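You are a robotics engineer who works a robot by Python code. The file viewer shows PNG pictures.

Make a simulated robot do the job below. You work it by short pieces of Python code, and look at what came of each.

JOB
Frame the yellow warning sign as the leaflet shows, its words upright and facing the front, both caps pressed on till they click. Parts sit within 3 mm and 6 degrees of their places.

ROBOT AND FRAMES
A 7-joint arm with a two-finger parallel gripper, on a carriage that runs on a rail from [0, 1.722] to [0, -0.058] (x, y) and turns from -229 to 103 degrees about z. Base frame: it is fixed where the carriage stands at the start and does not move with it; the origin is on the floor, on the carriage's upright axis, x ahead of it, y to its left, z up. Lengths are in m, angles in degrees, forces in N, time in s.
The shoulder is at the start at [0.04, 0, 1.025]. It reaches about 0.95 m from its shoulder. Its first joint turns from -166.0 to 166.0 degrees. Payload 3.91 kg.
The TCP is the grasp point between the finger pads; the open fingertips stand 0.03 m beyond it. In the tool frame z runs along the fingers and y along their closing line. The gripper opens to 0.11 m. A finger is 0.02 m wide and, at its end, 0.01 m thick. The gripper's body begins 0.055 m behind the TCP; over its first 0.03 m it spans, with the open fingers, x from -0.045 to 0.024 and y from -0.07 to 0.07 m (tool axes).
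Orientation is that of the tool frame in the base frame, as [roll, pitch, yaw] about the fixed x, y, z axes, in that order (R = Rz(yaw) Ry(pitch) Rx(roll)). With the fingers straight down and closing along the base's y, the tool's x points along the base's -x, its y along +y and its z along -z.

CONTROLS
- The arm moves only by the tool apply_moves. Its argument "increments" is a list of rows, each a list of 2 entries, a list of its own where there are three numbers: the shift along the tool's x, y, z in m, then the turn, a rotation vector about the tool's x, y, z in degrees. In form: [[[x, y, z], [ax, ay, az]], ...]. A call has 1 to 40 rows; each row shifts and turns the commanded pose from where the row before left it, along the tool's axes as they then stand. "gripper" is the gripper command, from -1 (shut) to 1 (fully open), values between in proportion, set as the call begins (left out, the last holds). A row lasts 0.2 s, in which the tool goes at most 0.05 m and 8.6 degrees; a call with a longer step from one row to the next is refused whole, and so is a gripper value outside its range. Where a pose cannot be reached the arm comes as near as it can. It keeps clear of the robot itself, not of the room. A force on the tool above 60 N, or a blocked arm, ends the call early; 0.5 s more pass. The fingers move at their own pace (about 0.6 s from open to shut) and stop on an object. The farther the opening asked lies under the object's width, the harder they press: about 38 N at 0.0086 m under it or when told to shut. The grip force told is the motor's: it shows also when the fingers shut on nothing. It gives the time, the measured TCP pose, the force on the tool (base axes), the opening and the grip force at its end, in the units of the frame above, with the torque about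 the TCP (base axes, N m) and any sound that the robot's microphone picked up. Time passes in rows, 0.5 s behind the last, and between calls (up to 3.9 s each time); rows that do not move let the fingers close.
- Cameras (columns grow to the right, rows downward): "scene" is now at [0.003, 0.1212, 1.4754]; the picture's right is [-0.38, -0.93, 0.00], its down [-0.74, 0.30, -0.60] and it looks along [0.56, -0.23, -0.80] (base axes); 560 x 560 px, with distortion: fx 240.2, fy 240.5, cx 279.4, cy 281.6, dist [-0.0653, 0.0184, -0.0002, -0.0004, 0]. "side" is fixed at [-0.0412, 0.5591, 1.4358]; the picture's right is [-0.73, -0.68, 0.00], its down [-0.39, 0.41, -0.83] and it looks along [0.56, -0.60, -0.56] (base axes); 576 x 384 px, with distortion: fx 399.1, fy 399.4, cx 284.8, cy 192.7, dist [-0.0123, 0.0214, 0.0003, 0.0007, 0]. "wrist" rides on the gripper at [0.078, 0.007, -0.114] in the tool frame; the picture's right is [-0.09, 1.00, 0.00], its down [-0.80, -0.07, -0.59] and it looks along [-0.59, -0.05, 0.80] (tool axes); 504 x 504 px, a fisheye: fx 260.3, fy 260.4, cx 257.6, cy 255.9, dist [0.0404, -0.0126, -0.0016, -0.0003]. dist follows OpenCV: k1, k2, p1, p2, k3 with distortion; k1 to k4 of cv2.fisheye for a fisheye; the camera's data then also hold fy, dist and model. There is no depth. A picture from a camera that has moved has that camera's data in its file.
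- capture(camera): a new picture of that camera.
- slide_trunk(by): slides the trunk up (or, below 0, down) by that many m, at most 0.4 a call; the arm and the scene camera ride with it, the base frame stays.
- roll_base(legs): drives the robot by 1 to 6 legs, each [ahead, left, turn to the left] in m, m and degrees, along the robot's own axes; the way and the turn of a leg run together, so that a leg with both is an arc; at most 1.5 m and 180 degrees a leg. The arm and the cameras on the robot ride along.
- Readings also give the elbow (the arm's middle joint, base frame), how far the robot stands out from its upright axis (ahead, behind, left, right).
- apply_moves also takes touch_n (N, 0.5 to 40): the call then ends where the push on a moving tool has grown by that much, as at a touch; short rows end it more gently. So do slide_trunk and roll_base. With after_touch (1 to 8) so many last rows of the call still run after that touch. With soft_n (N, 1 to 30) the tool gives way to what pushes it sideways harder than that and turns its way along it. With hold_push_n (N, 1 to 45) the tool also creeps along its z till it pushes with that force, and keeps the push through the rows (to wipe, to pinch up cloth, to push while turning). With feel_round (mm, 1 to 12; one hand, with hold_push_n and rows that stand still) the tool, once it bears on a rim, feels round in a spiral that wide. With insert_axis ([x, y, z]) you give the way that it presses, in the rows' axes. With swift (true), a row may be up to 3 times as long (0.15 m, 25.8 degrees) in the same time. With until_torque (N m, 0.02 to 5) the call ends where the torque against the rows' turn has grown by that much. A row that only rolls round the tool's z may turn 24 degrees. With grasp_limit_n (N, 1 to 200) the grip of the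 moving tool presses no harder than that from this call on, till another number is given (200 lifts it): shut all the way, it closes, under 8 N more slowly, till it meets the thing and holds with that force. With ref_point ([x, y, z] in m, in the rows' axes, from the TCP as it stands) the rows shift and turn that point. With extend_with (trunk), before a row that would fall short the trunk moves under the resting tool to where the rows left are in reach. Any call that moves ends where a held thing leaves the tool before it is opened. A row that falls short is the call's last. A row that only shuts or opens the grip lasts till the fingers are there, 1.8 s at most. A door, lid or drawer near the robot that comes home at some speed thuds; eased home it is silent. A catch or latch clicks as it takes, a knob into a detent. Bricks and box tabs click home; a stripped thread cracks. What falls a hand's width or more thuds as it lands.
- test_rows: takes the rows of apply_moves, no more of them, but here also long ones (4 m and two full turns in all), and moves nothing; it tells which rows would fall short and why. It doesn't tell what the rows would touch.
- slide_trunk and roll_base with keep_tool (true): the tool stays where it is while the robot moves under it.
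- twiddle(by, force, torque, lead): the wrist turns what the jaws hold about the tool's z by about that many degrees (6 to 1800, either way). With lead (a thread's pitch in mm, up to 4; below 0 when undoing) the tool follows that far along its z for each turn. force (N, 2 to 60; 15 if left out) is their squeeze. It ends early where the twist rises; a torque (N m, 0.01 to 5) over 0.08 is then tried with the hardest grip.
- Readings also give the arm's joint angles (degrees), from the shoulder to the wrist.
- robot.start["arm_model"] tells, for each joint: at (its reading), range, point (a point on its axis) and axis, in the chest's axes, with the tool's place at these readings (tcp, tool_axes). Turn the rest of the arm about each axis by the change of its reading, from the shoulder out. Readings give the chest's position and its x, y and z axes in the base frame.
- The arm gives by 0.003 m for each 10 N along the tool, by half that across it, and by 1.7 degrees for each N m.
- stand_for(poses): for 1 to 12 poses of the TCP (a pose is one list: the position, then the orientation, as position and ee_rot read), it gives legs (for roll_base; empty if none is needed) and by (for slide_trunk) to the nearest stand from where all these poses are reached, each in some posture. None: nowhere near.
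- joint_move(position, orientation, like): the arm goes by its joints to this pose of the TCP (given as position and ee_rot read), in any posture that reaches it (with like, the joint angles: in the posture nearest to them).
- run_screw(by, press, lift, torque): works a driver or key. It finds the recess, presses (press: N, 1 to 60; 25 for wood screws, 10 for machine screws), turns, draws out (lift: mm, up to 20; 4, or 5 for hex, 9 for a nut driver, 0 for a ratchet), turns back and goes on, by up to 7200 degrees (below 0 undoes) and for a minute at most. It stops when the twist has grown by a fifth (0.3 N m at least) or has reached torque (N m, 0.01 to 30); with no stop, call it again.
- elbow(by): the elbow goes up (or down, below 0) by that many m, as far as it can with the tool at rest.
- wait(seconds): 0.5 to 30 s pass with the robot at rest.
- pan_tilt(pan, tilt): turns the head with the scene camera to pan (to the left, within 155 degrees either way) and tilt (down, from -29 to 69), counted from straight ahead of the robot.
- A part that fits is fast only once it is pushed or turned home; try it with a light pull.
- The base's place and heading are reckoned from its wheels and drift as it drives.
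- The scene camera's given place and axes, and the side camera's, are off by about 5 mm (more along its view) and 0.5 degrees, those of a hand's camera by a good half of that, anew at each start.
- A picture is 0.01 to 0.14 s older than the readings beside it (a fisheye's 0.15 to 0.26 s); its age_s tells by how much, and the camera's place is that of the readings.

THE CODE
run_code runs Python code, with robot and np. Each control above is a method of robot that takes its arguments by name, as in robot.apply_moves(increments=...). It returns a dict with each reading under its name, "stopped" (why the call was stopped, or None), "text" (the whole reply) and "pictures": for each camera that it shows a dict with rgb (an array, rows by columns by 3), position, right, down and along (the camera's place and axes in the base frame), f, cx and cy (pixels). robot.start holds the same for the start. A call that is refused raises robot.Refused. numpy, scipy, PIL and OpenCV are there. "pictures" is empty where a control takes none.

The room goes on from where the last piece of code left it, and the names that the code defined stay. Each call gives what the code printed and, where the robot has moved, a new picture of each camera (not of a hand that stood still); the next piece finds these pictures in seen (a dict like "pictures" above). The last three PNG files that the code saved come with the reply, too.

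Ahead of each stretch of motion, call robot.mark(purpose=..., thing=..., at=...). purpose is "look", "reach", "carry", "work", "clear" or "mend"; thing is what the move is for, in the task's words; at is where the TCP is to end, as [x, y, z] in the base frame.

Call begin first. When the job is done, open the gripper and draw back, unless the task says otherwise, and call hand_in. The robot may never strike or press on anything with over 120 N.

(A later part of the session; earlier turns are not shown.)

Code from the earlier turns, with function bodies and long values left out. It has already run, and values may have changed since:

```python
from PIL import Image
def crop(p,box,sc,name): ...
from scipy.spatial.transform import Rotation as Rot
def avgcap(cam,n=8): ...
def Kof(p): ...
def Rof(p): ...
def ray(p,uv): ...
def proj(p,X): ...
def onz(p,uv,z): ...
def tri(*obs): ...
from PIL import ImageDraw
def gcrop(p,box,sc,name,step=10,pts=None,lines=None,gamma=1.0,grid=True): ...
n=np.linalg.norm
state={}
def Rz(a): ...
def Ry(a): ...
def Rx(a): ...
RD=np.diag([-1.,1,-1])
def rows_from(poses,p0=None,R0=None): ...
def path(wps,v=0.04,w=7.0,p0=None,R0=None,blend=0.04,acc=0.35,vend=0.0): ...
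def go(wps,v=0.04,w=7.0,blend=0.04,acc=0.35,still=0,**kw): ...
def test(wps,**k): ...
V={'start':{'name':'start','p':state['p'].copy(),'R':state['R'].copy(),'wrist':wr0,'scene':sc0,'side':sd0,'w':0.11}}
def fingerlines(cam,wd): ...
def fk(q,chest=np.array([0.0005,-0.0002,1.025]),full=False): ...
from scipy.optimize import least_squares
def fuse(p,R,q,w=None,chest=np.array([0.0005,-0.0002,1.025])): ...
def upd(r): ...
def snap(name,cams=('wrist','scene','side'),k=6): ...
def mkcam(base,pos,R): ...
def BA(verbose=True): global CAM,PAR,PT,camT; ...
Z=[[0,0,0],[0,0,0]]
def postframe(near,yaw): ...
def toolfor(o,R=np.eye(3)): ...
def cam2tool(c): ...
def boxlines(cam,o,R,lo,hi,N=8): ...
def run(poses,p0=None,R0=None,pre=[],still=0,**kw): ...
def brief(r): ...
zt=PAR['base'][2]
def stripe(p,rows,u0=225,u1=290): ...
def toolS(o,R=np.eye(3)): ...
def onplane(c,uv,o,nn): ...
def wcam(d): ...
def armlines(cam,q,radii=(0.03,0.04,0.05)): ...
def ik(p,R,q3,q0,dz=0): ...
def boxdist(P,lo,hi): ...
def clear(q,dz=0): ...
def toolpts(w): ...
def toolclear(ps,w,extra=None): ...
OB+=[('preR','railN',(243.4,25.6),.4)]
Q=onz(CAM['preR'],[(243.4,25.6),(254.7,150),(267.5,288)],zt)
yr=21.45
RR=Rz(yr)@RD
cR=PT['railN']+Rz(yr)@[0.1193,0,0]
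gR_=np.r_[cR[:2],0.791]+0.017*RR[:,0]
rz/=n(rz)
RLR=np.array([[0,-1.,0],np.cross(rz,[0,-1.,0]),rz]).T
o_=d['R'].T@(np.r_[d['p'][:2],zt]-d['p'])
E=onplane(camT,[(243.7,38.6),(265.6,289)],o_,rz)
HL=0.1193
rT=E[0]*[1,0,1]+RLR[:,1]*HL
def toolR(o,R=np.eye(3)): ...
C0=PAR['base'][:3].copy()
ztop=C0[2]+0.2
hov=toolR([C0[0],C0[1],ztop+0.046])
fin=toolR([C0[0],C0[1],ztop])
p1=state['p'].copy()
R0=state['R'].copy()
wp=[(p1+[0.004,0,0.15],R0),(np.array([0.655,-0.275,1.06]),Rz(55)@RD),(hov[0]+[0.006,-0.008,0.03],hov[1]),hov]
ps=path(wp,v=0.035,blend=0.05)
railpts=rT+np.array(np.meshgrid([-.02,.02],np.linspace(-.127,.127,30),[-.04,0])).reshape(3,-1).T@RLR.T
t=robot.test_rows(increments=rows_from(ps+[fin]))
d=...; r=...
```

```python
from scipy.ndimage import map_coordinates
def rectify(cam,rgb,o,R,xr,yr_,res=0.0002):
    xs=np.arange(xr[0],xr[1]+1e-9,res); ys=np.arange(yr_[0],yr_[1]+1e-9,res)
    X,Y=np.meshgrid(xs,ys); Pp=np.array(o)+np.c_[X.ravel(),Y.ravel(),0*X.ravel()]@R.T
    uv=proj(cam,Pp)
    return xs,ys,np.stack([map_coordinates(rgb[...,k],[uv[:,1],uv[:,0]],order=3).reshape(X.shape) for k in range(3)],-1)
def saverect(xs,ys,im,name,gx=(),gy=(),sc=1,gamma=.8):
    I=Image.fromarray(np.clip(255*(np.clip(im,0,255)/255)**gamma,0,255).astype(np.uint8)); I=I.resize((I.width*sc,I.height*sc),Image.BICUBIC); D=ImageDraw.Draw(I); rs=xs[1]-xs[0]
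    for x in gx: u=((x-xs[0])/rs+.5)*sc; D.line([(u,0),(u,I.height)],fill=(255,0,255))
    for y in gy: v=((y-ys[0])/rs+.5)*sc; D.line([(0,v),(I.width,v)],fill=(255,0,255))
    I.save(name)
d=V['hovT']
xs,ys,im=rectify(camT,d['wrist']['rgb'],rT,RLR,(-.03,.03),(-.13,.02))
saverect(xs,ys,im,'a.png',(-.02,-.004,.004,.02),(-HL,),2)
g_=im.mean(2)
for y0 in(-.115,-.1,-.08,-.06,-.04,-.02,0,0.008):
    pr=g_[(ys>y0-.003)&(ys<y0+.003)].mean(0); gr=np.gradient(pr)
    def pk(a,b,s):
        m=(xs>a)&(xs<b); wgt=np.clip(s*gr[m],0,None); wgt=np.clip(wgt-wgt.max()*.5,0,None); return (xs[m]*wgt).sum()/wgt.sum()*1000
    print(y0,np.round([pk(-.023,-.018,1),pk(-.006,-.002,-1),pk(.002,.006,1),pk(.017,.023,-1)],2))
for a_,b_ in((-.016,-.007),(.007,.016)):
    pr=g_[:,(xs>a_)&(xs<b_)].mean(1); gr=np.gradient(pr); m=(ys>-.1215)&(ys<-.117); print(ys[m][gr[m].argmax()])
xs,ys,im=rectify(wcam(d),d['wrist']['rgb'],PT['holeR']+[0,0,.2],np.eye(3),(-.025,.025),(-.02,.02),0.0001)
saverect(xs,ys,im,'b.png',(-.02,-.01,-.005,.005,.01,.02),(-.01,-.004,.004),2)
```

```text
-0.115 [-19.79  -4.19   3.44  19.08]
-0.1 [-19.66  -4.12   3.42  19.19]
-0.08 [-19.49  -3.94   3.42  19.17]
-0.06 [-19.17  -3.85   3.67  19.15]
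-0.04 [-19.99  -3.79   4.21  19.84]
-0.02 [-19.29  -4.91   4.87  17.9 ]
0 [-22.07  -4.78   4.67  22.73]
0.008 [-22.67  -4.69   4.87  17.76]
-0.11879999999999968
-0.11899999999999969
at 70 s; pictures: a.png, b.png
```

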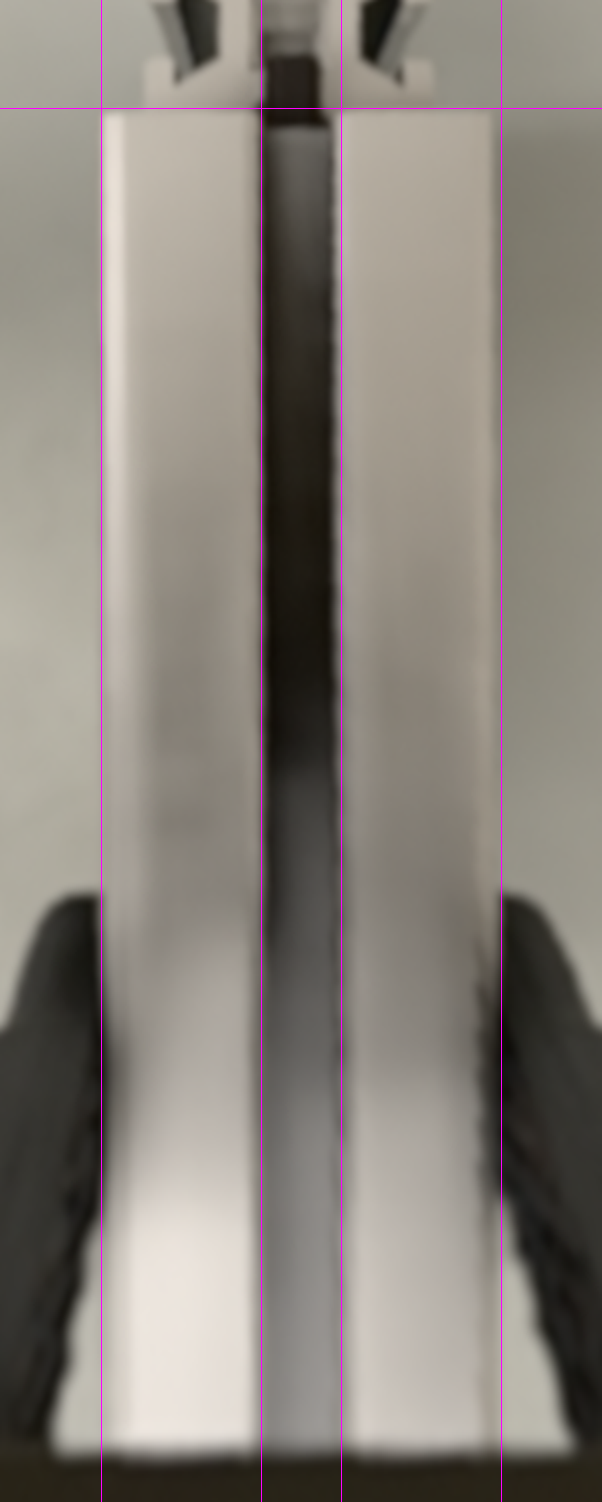

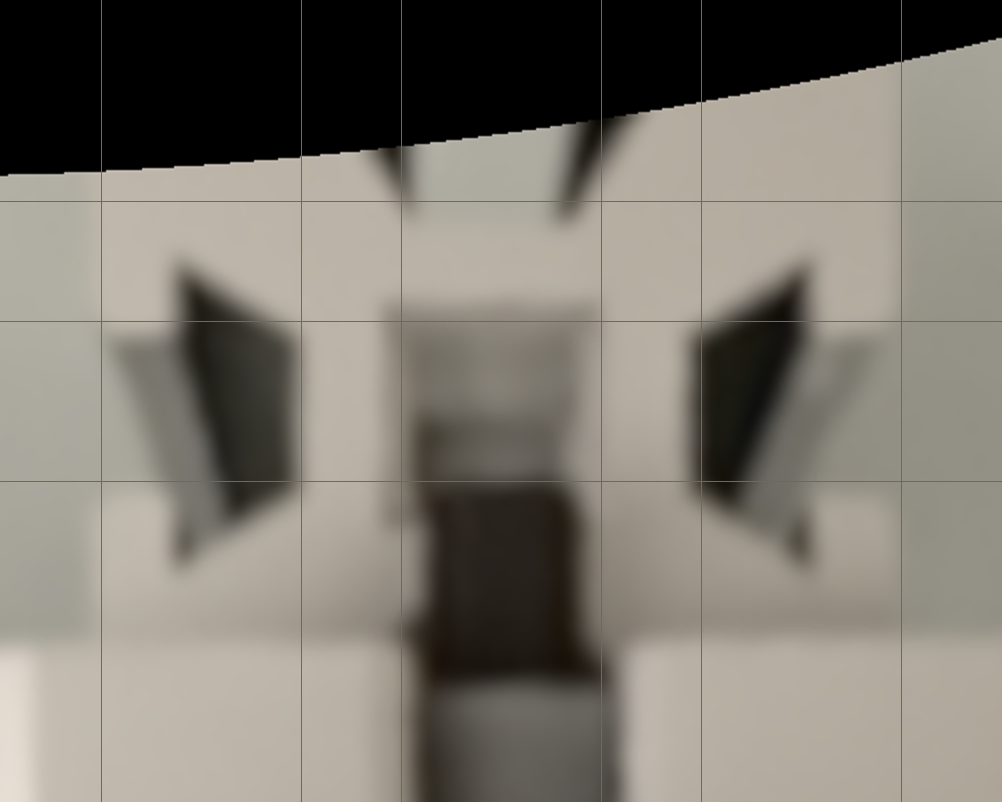

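```python
d=V['hovT']; cb=d['p']+d['R']@(rT+RLR@[0,0,-.04]); print(cb)
tgt=np.array([0.5598,cb[1]+0.0009,0]); Rt=Rz(0.1)
ps=[toolR(tgt+[0,0,ztop+h],Rt) for h in(.0445,.043,.0415,.0395,.037,.034)]
r=run(ps,touch_n=4,still=2)
d=snap('entT')
def railcheck(d):
    for s in(1,-1): print('end',d['p']+d['R']@(rT+RLR@[0,s*HL,-.04]),C0[1]+s*.12)
    xs,ys,im=rectify(wcam(d),d['wrist']['rgb'],PT['holeR']+[0,0,.2],np.eye(3),(-.025,.025),(-.015,.035),0.0001)
    saverect(xs,ys,im,'a.png',(-.02,-.01,-.004,.004,.01,.02),(-.01,-.004,.004,.02),2)
    gcrop(d['side'],(225,60,355,180),8.5,'b.png')
    gcrop(d['scene'],(222,195,282,255),14,'c.png')
railcheck(d)
```

```text
[ 0.5608 -0.1188  0.9946]
rows 8
clock: 71.8 | position: [0.5601, -0.1351, 1.0252] | ee_rot: [179.9, 0.4, -90.0] | contact_force: [0.2, -0.4, -2.9] | mean force: [-0.08, -0.08, -3.19] | moment: [-0.08, 0.01, -0.02] | gripper_width: 0.0399 | gripper_force: 38.4 | joint angles: [13.1, 25.4, -2.2, 90.4, 1.4, 64.3, -105.8] | elbow: [0.2332, -0.0457, 1.3536] | chest position: [0.0005, -0.0002, 1.0263] | stopped: None
err [ 0.0005 -0.      0.0011] [ 0.1619  0.024  -0.0299]
fused [ 0.561  -0.1358  1.0252] [179.9381   0.3342 -89.8959] cam [ 0.0008 -0.0018  0.0011]
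end [0.5607 0.0012 0.9842] 0.0018681749768218459
end [ 0.5611 -0.2374  0.9836] -0.23813182502317815
at 72 s; pictures: scene, wrist, side, a.png, b.png, c.png
```

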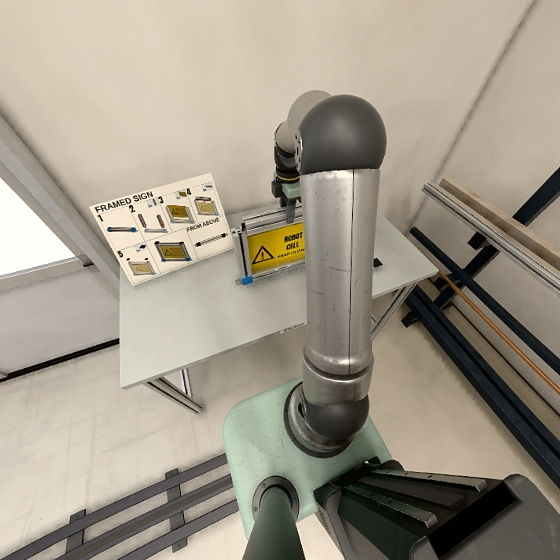

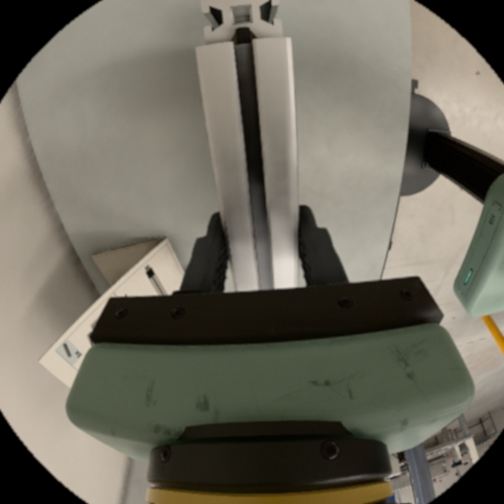

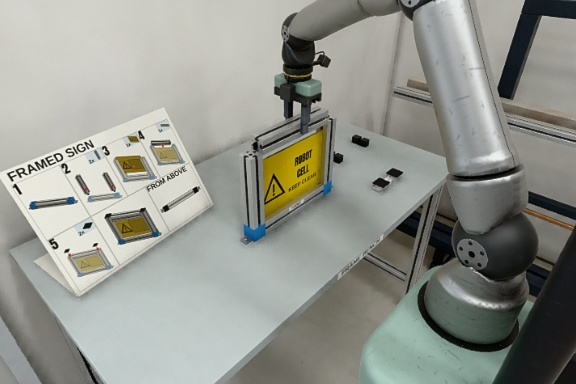

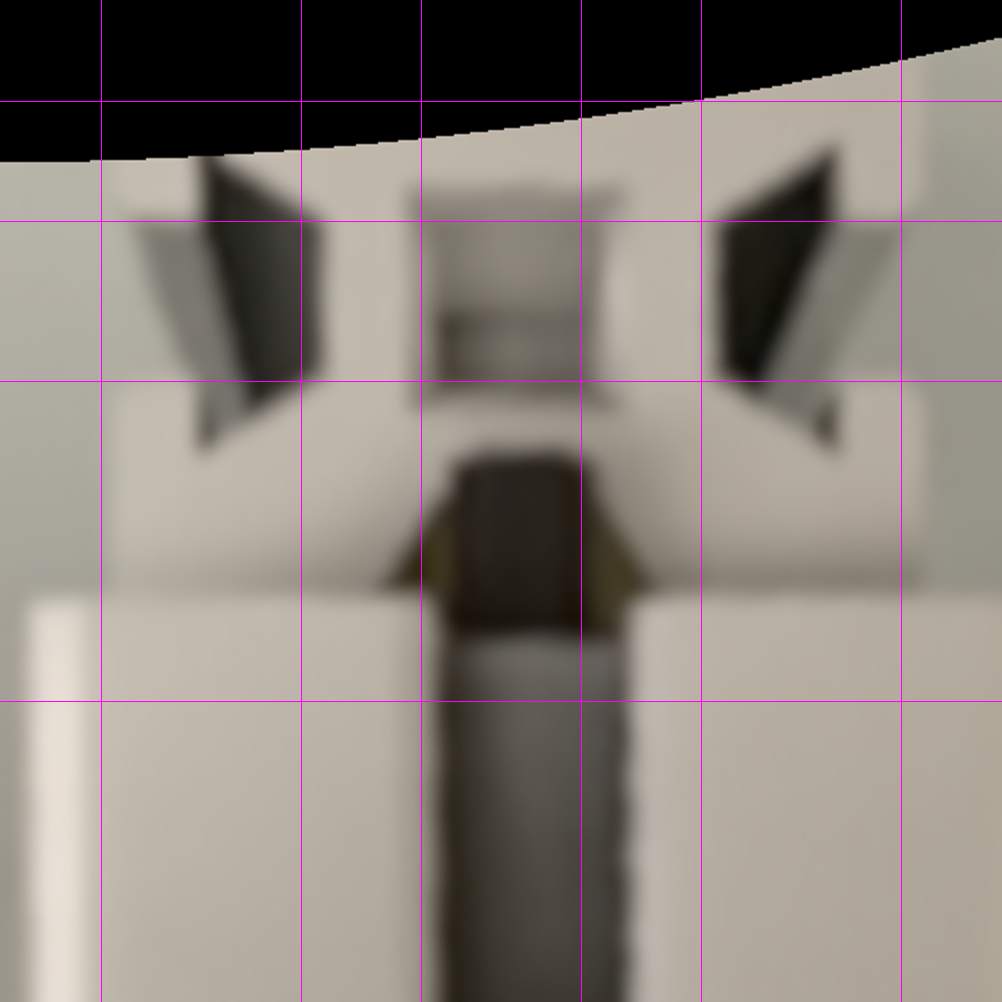

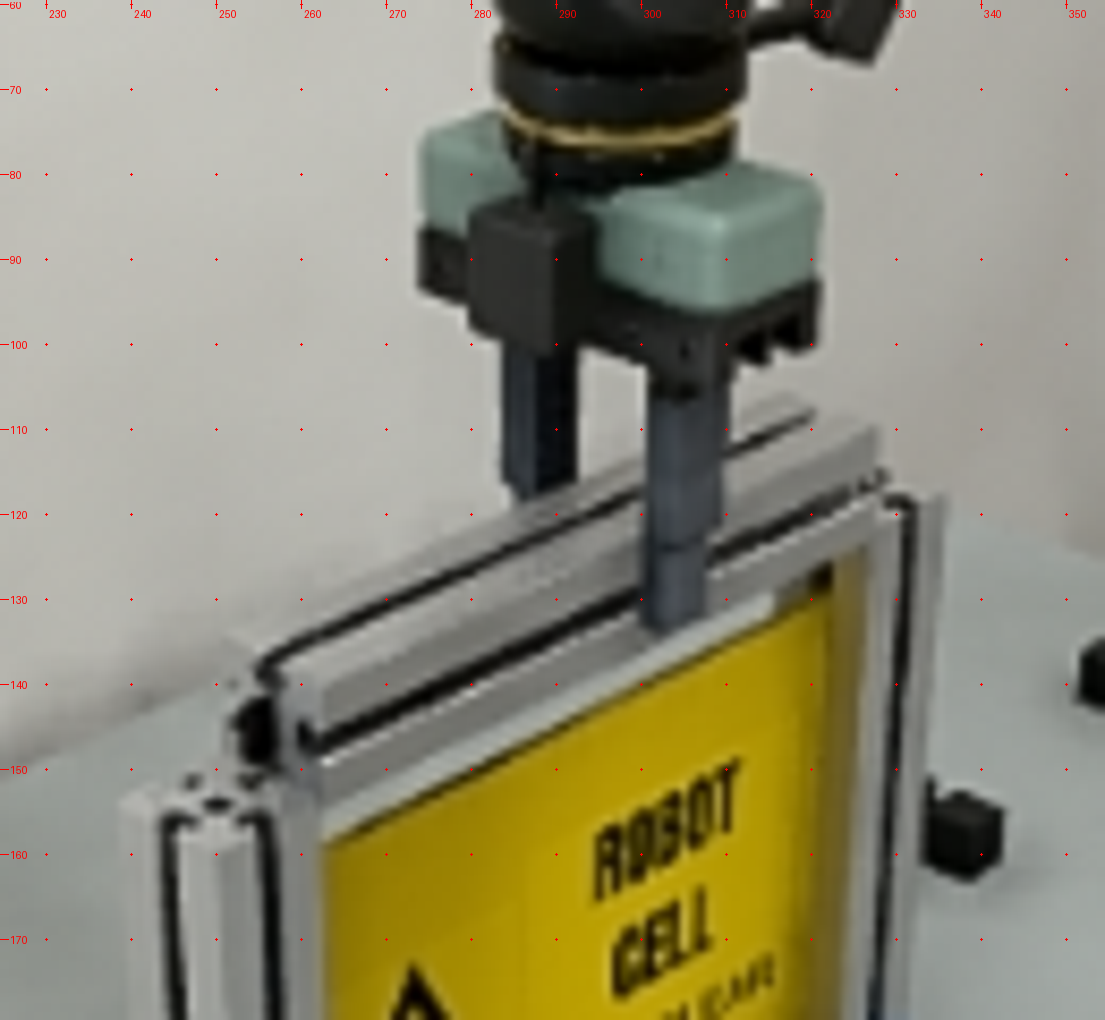

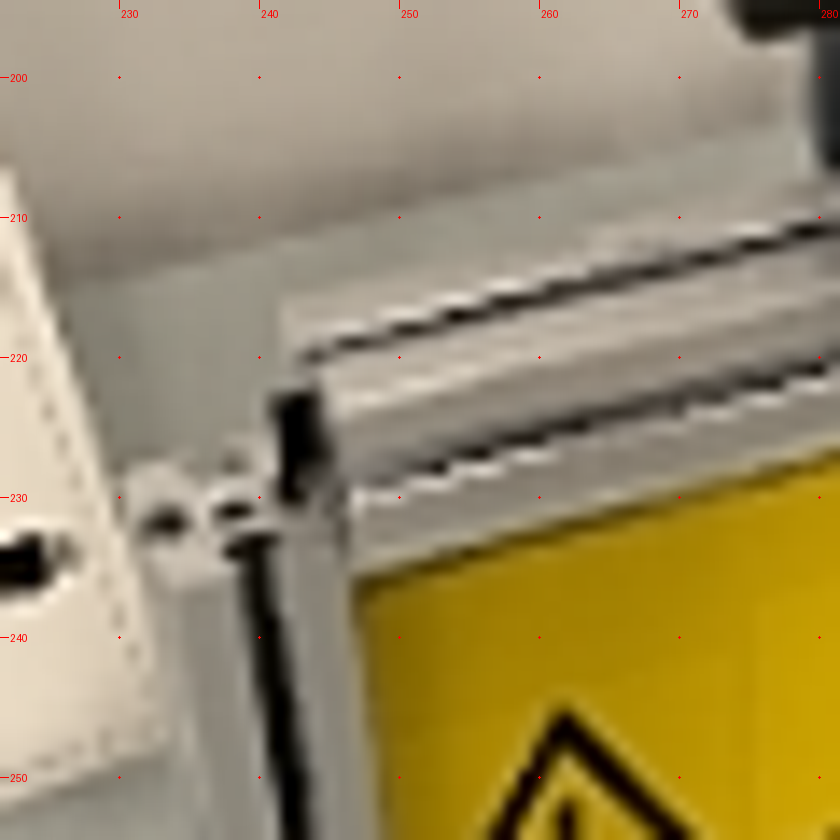

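```python
p1=state['p'].copy();R0=state['R'].copy()
ps=[(p1+[0,0,-z],R0) for z in(.003,.006,.01,.015,.02,.024,.028,.031,.034,.0365,.039,.0415,.044)]
r=run(ps,touch_n=12,still=1)
d=snap('inT'); railcheck(d)
```

```text
rows 14
clock: 75.0 | position: [0.5612, -0.1364, 0.9897] | ee_rot: [179.9, 0.3, -89.8] | contact_force: [-1.3, -0.1, -1.8] | moment: [-0.21, 0.0, 0.0] | gripper_width: 0.0401 | gripper_force: 37.8 | joint angles: [13.3, 27.7, -1.9, 92.9, 1.3, 59.6, -105.9] | elbow: [0.2432, -0.0491, 1.3439] | chest position: [0.0004, -0.0002, 1.0261] | stopped in row 14: the force on the tool changed by as much as was asked; the commanded pose now lies on the row's line, as far along as the tool got | stopped: stopped in row 14: the force on the tool changed by as much as was asked; the commanded pose now lies on the row's line, as far along as the tool got
err [ 0.0004 -0.0004  0.0082] [-0.0511  0.0422  0.1345]
fused [ 0.5616 -0.1361  0.9893] [179.875    0.2728 -89.7613] cam [-0.0003 -0.0005  0.0006]
end [0.5609 0.0008 0.9481] 0.0018681749768218459
end [ 0.5619 -0.2378  0.9477] -0.23813182502317815
at 75 s; pictures: scene, wrist, side, a.png, b.png, c.png
```

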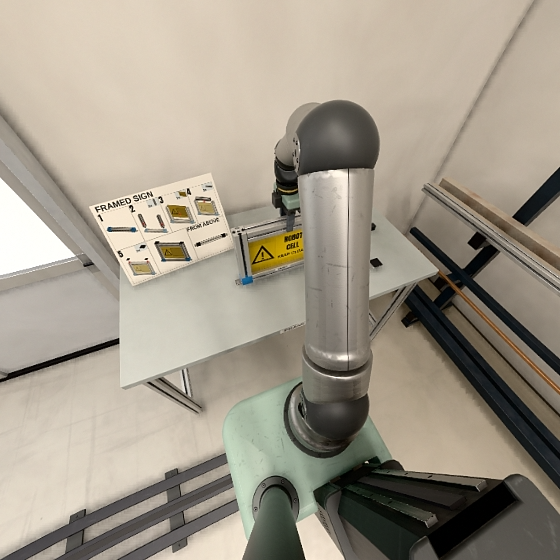

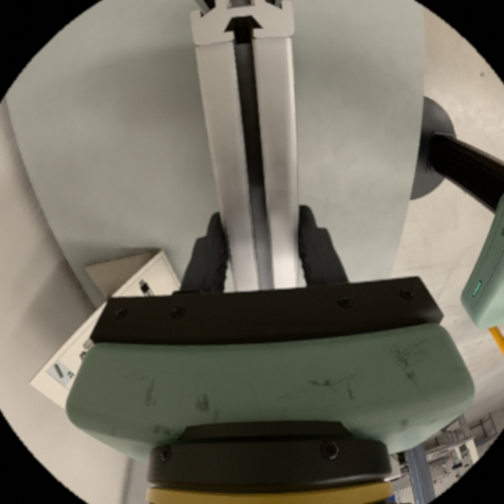

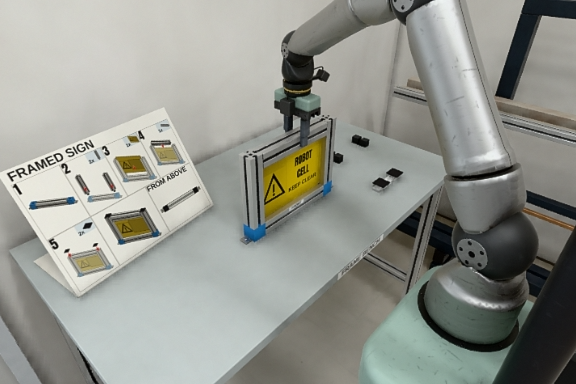

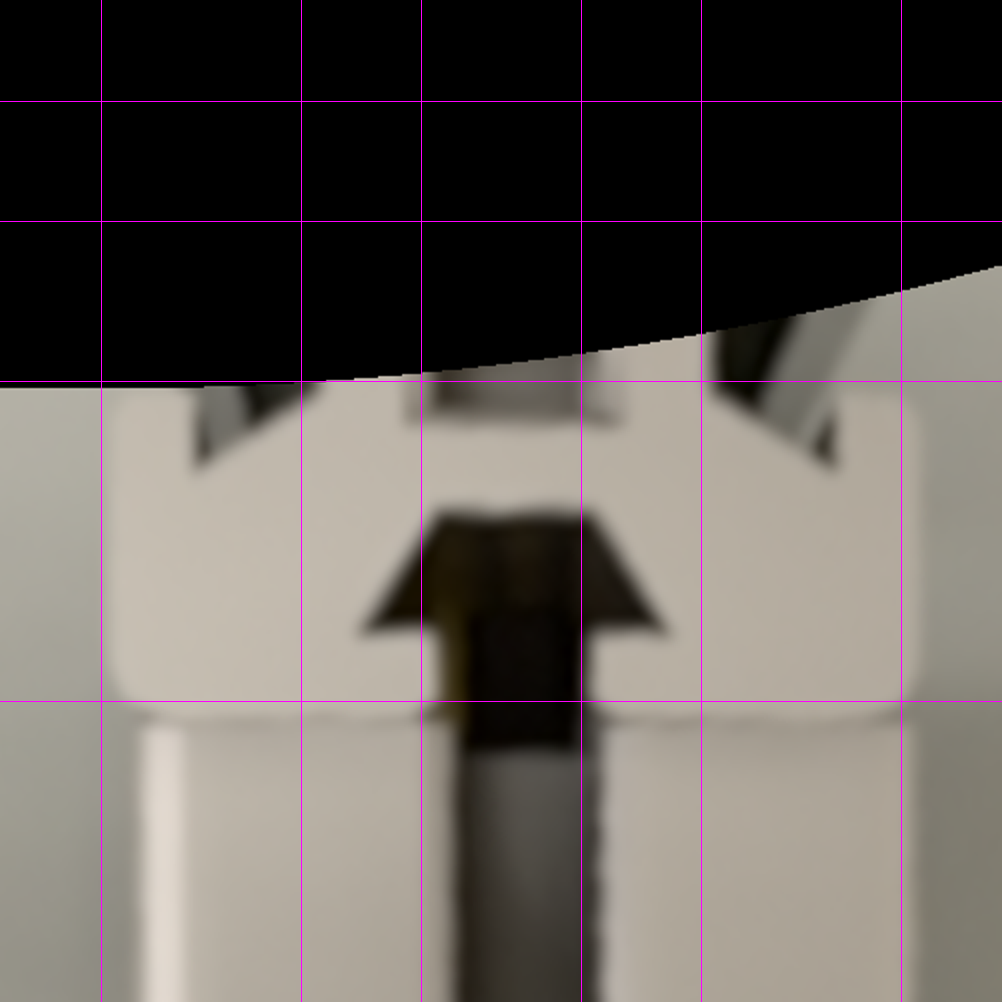

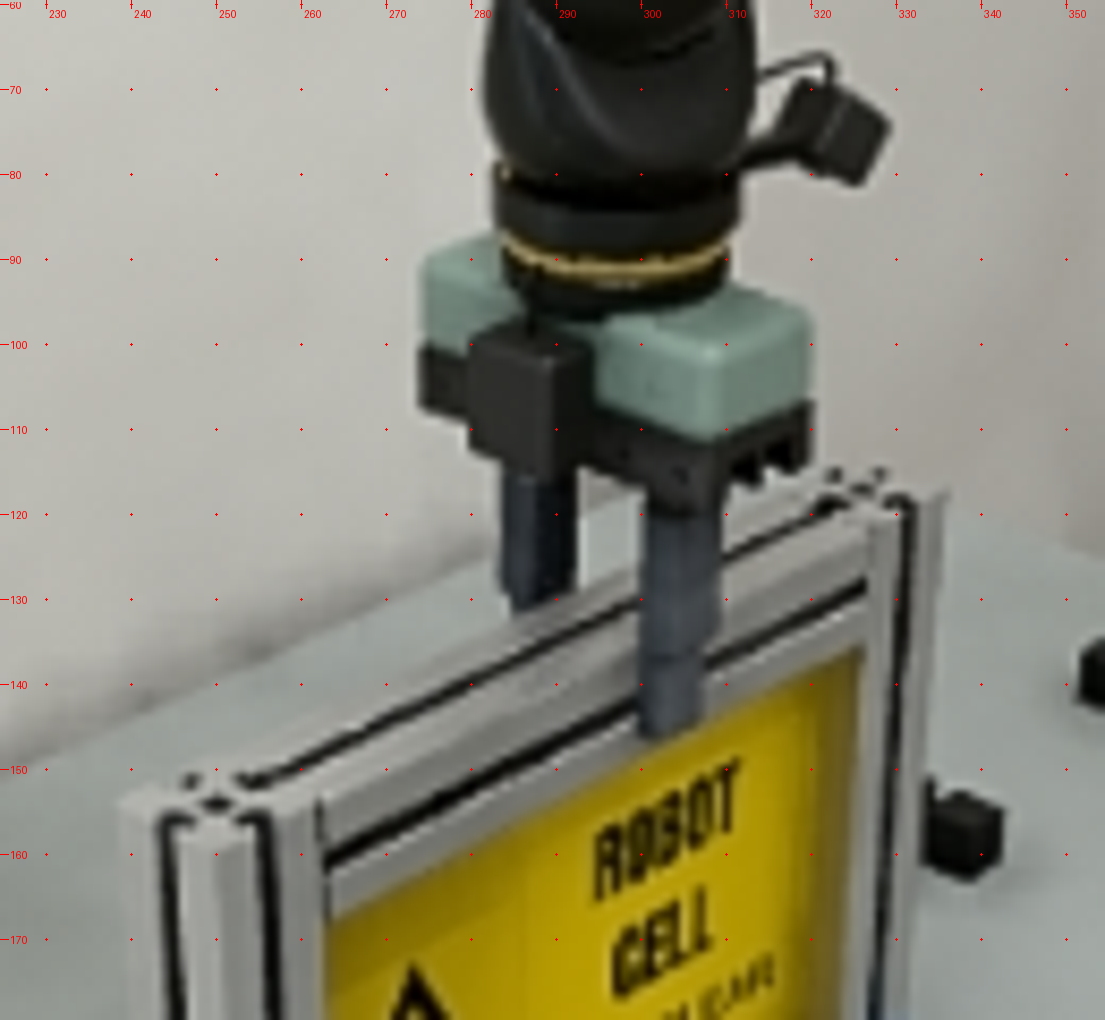

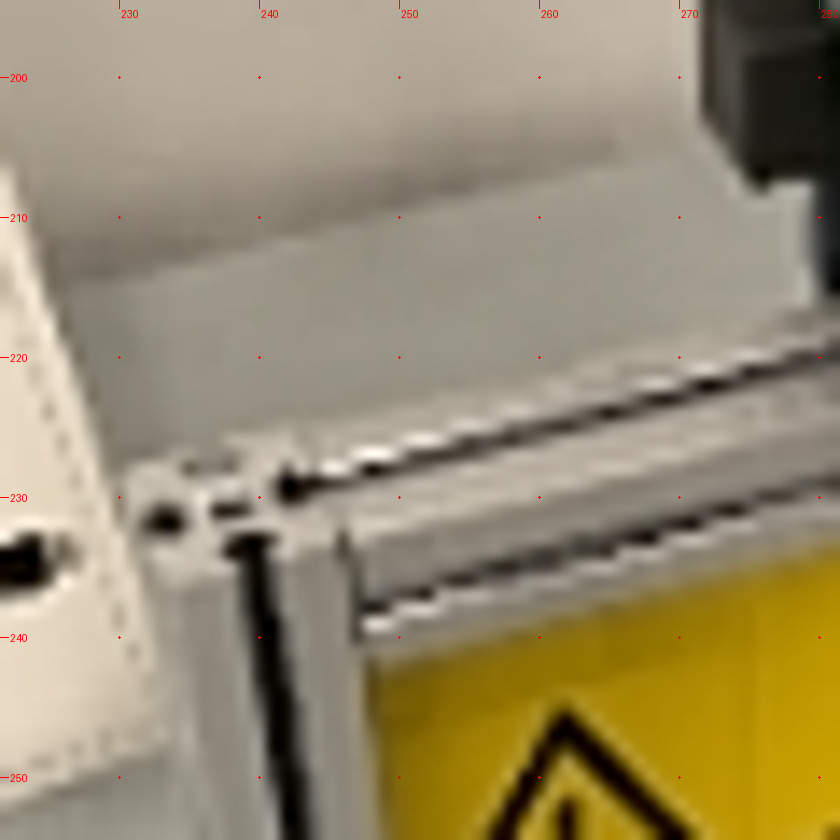

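```python
RC=Rz(90)@RD
for nm,uv in(('preS',[(361.3,207.6),(385.0,204.2),(387.8,231.0),(364.5,234.8)]),):
    Q=onz(CAM[nm],uv,0.7663); print(Q)
c1=PT['cap1'].copy(); pre=np.r_[c1[:2],0.822]
p1=state['p'].copy();R0=state['R'].copy(); back=p1+[0,-0.01,0.055]
ps1=[(p1,R0),(p1,R0)]+path([(back,RC)],p0=p1,R0=R0,acc=0.5)
ps2=path([(np.array([0.47,-0.29,1.03]),RC),(np.r_[c1[:2],0.88],RC),(pre,RC)],p0=back,R0=RC,blend=0.07)
def frameclear(ps,T):
    return np.array([boxdist(p+T@R.T,C0+[-.02,-.16,-.04],C0+[.02,.16,.205]).min() for p,R in ps])
fc=frameclear(ps1+ps2,toolpts(0.066)); print(fc)
t=robot.test_rows(increments=rows_from(ps1+ps2+[(pre-[0,0,.03],RC)])); print(t['text'],len(ps1),len(ps2))
if 'every row' in t['text'] and fc.min()>0.01:
    robot.mark(purpose='clear',thing='top rail',at=back.tolist())
    r=run(ps1,gripper=0.2)
    if r['stopped'] is None:
        robot.mark(purpose='reach',thing='first cap',at=[c1[0],c1[1],0.7925])
        r=run(ps2,back,RC,still=2)
        d=snap('preC1'); c=wcam(d)
        gcrop(d['wrist'],(180,30,340,250),5,'a.png',lines=sum([boxlines(c,PT[k],np.eye(3),[-.02,-.02,0],[.02,.02,0]) for k in('cap1','cap2')],[]),gamma=.5)
        gcrop(d['side'],(225,95,420,250),6,'b.png')
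```

```text
[[ 0.4573 -0.4987  0.7663]
 [ 0.42   -0.4983  0.7663]
 [ 0.4206 -0.4595  0.7663]
 [ 0.4579 -0.4601  0.7663]]
[0.0116 0.0116 0.0116 0.0117 0.0177 0.0233 0.0225 0.0181 0.0154 0.0123 0.0066 0.0144 0.034  0.034  0.0361 0.0586 0.0765 0.0804 0.0804 0.0804]
every row is in reach 6 14
at 75 s; pictures: scene, wrist, side
```

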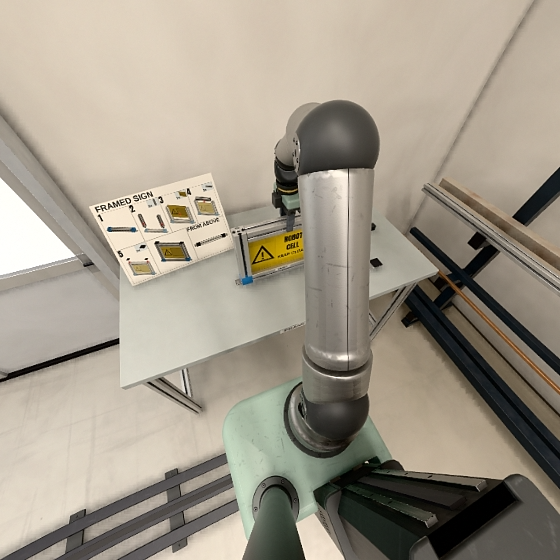

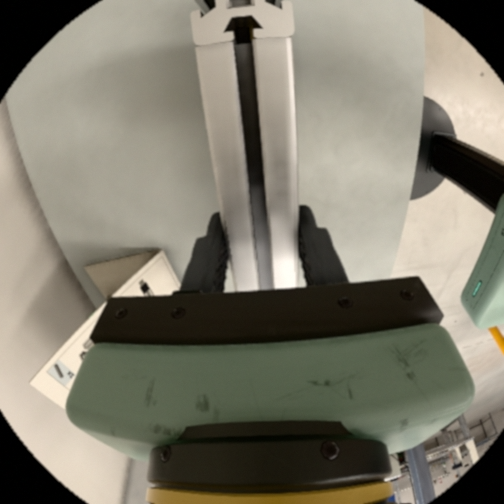

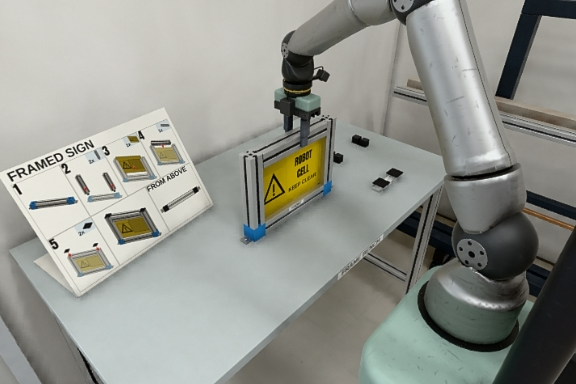

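```python
back=p1+[0,-0.01,0.06]
ps1=[(p1,R0),(p1,R0)]+path([(back,RC)],p0=p1,R0=R0,acc=0.5)
ps2=path([(np.array([0.465,-0.28,1.04]),RC),(np.r_[c1[:2],0.88],RC),(pre,RC)],p0=back,R0=RC,blend=0.07)
fc=frameclear(ps1+ps2,toolpts(0.066)); print(fc)
t=robot.test_rows(increments=rows_from(ps1+ps2+[(pre-[0,0,.03],RC)])); print(t['text'],len(ps1),len(ps2))
if 'every row' in t['text'] and fc.min()>0.01:
    robot.mark(purpose='clear',thing='top rail',at=back.tolist())
    r=run(ps1,gripper=0.2)
    if r['stopped'] is None:
        robot.mark(purpose='reach',thing='first cap',at=[c1[0],c1[1],0.7925])
        r=run(ps2,back,RC,still=2)
        d=snap('preC1',k=10); c=wcam(d)
        gcrop(d['wrist'],(180,30,340,250),5,'a.png',lines=sum([boxlines(c,PT[k],np.eye(3),[-.02,-.02,0],[.02,.02,0]) for k in('cap1','cap2')],[]),gamma=.5)
        gcrop(d['side'],(225,95,420,250),6,'b.png')
```

```text
[0.0116 0.0116 0.0116 0.0117 0.0212 0.0277 0.0269 0.0237 0.0219 0.0197 0.0147 0.0209 0.0364 0.0364 0.0352 0.0575 0.0761 0.0804 0.0804 0.0804]
every row is in reach 6 14
rows 6
clock: 76.9 | position: [0.5603, -0.1447, 1.0487] | ee_rot: [-179.6, 0.1, -89.9] | contact_force: [-0.3, 1.0, 0.2] | moment: [-0.02, -0.04, -0.02] | gripper_width: 0.0657 | gripper_force: 0.0 | joint angles: [14.4, 24.5, -1.9, 88.0, 1.1, 67.2, -106.6] | elbow: [0.2249, -0.0471, 1.3582] | chest position: [0.0003, -0.0002, 1.0263] | stopped: None
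err [-0.0013  0.0002 -0.0006] [ 0.118  -0.3808  0.0669]
rows 16
clock: 80.3 | position: [0.4403, -0.3977, 0.8204] | ee_rot: [-179.7, 0.0, -89.9] | contact_force: [-0.5, -0.3, -0.2] | mean force: [0.27, -0.34, -0.1] | moment: [0.01, 0.03, 0.02] | gripper_width: 0.0657 | gripper_force: 0.0 | joint angles: [41.0, 45.2, -5.6, 93.1, 6.5, 41.9, -139.9] | elbow: [0.2606, -0.1979, 1.2691] | chest position: [-0.0001, 0.0001, 1.0277] | stopped: None
err [-0.0003  0.0009 -0.001 ] [ 0.113  -0.3318  0.108 ]
fused [ 0.4405 -0.3977  0.8212] [-179.691     0.1266  -89.8679] cam [-0.0002 -0.0008 -0.0006]
at 80 s; pictures: scene, wrist, side, a.png, b.png
```

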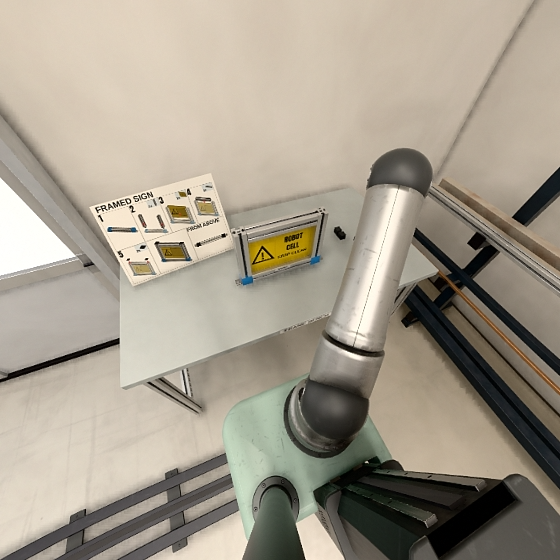

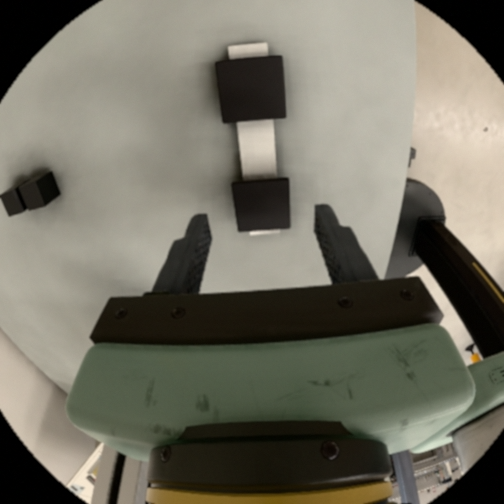

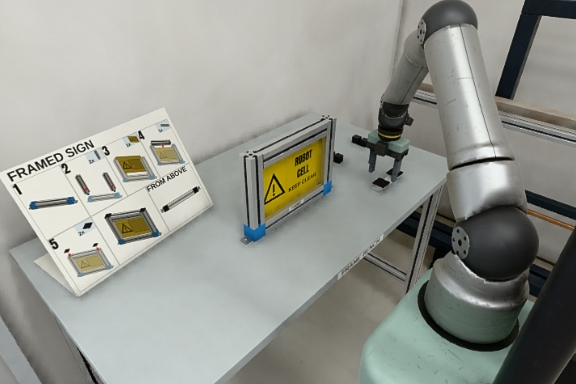

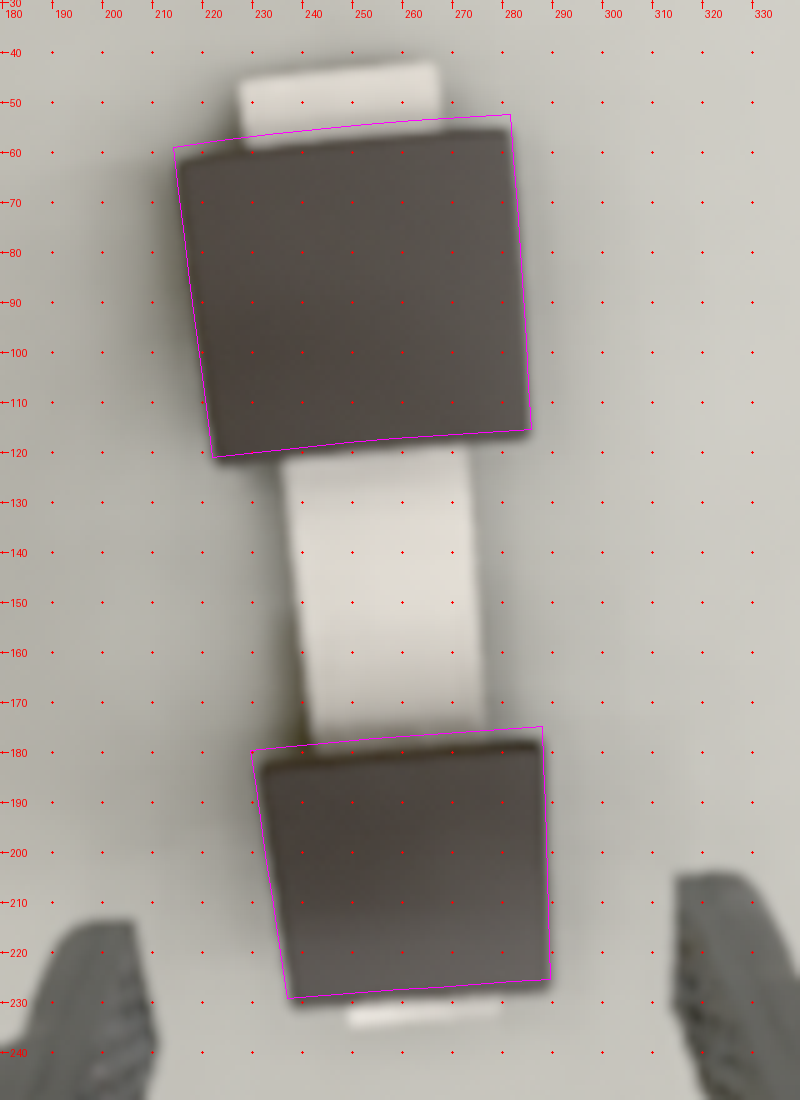

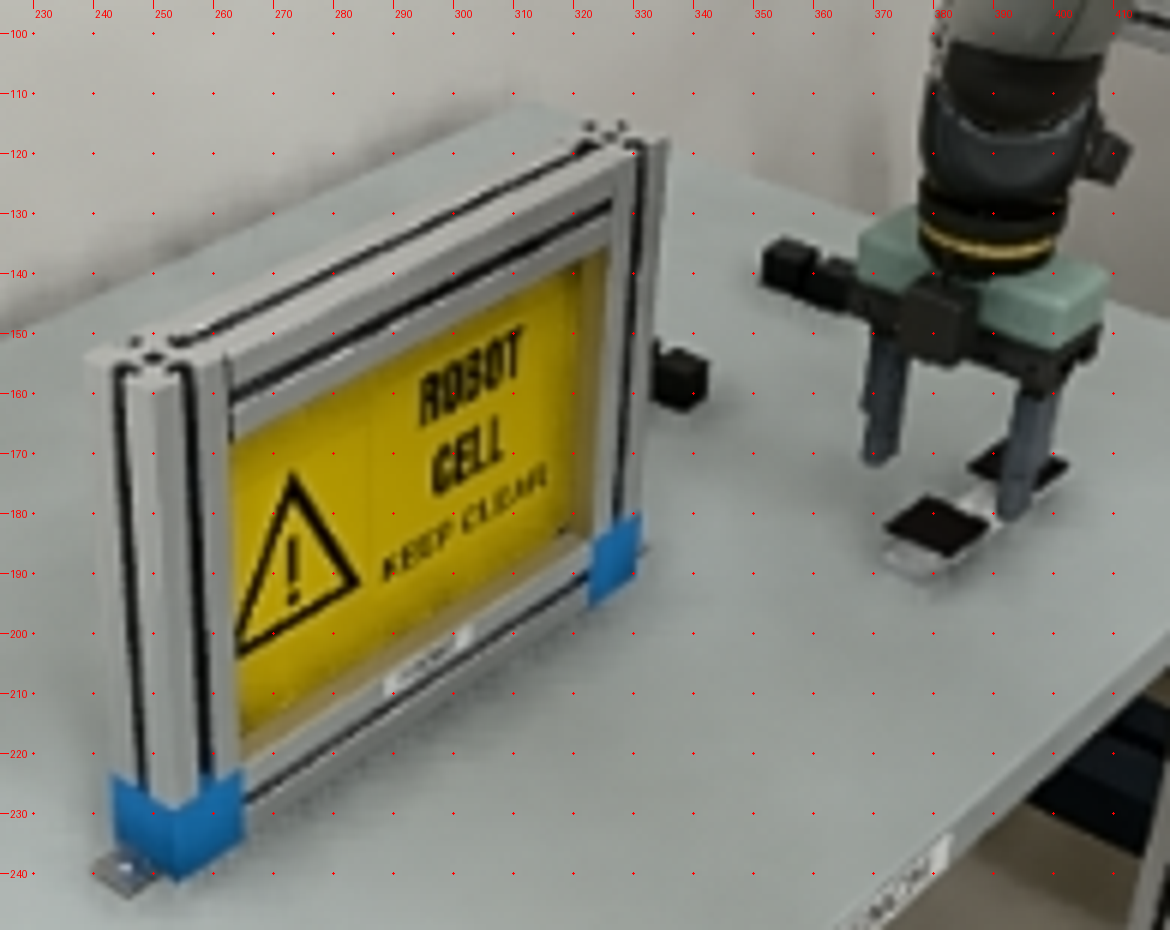

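```python
from scipy.spatial import ConvexHull
def capbox(cx,cy,z,t,h,yaw):
    s=np.linspace(-1,1,4); E=np.array([[a,b] for a in s for b in s if abs(a)==1 or abs(b)==1])*h
    E=np.c_[E,0*E[:,0]]@Rz(yaw).T
    return np.vstack([E+[cx,cy,z],E+[cx,cy,z-t]])
def contour(cam,rgb,box,W=3.5):
    uv=proj(cam,box); H=ConvexHull(uv); P_=uv[H.vertices]; g=rgb.mean(2); out=[]; ce=uv.mean(0)
    cor=proj(cam,box[[0,3,8,11,12,15,20,23]])
    for a,b in zip(P_,np.roll(P_,-1,0)):
        L=n(b-a); nn=np.array([b[1]-a[1],a[0]-b[0]])/L
        if nn@(a-ce)<0: nn=-nn
        for s in np.arange(0.5,L,1.5):
            q=a+(b-a)*s/L
            if n(cor-q,axis=1).min()<2.5: continue
            ts=np.arange(-W,W+.01,.1); pr=map_coordinates(g,[q[1]+ts*nn[1],q[0]+ts*nn[0]],order=3); gr=np.gradient(pr)
            k=gr.argmax()
            if gr[k]<1.2 or k<3 or k>len(ts)-4: continue
            wg=np.clip(gr-.6*gr[k],0,None); out.append(q+nn*(ts*wg).sum()/wg.sum())
    return np.array(out)
capviews=[('start',0),('start',1),('overbase',0),('overbase',1),('preS',1),('atS',1),('gripS',1),('hovS',0),('hovS',1),('entS',0),('entS',1),('inS',0),('preC1',0),('preC1',1)]
def capfit(capviews,x0=None,fixh=None):
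    vs=sorted({v for v,k in capviews}); cams={v:(CAM[v] if v in CAM else wcam(V[v])) for v in vs}
    x=np.r_[0.4403,-0.3968,0.4401,-0.4773,0.7655,0.004,0.02,0,0,0,np.zeros(6*len(vs))]
    def cam(x,v):
        e=x[10+6*vs.index(v):][:6]; return mkcam(cams[v],cams[v]['position']+e[:3],Rot.from_rotvec(e[3:]).as_matrix()@Rof(cams[v]))
    bx=lambda x,k:capbox(x[2*k],x[2*k+1],x[4],x[5],x[6],x[7+k]*100)
    for it in range(3):
        Cn=[contour(cam(x,v),V[v]['wrist']['rgb'],bx(x,k)) for v,k in capviews]
        def res(x):
            r=[]
            for (v,k),C in zip(capviews,Cn):
                H=ConvexHull(proj(cam(x,v),bx(x,k))); r.append(((C@H.equations[:,:2].T+H.equations[:,2]).max(1)-x[9]*100)/0.6)
            r.append(x[10:]/np.tile([.0005]*3+[.0013]*3,len(vs)))
            if fixh: r.append([(x[6]-fixh)/1e-5])
            return np.concatenate(r)
        s=least_squares(res,x,x_scale=.001,loss='soft_l1'); x=s.x
    sd=np.sqrt(np.diag(np.linalg.inv(s.jac.T@s.jac))); print(x[:10],'\n+-',sd[:10],s.cost,len(s.fun))
    return x,{v:cam(x,v) for v in vs},{v:x[10+6*i:][:6] for i,v in enumerate(vs)}
x,cc,ee=capfit(capviews); print(ee)
x2,cc2,ee2=capfit(capviews,fixh=0.02); print(ee2['preC1'])
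gcrop(V['overbase']['wrist'],(0,100,90,170),12,'a.png',gamma=.35,lines=sum([boxlines(cc['overbase'],[x[2*k],x[2*k+1],x[4]],np.eye(3),[-x[6],-x[6],-x[5]],[x[6],x[6],0]) for k in(0,)],[]))
gcrop(V['preC1']['wrist'],(220,165,300,245),12,'b.png',gamma=.35)
```

```text
[ 0.4403 -0.3988  0.4403 -0.4789  0.7688  0.0067  0.0202 -0.005  -0.0013 -0.0069] 
+- [0.0003 0.0003 0.0003 0.0003 0.0005 0.0004 0.0001 0.0028 0.0018 0.0009] 160.29579279438872 783
{'atS': array([-0.0002,  0.0001, -0.    ,  0.0001,  0.0004,  0.0001]), 'entS': array([-0.0001,  0.0001,  0.0001,  0.    ,  0.0005, -0.0008]), 'gripS': array([ 0.0002,  0.0002, -0.0002,  0.0002, -0.0006, -0.0001]), 'hovS': array([-0.0001,  0.0002, -0.    ,  0.0007,  0.0002, -0.    ]), 'inS': array([ 0.0005,  0.    , -0.0002,  0.0005, -0.0014,  0.0006]), 'overbase': array([-0.0002, -0.0002,  0.0003, -0.0022,  0.0004, -0.0003]), 'preC1': array([ 0.0002, -0.0011,  0.0001, -0.0009, -0.0003,  0.0002]), 'preS': array([-0.0003,  0.0001, -0.0001,  0.0003,  0.0004, -0.    ]), 'start': array([ 0.0001, -0.0001,  0.0002, -0.0001, -0.0011, -0.0004])}
[ 0.4404 -0.3989  0.4403 -0.4787  0.7691  0.0062  0.02   -0.0046 -0.0015 -0.0051] 
+- [0.0003 0.0003 0.0003 0.0003 0.0005 0.0004 0.     0.0028 0.0018 0.0006] 154.9984377496785 772
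[ 0.0002 -0.001  -0.0003 -0.0004 -0.0004  0.0001]
at 80 s; pictures: a.png, b.png
```

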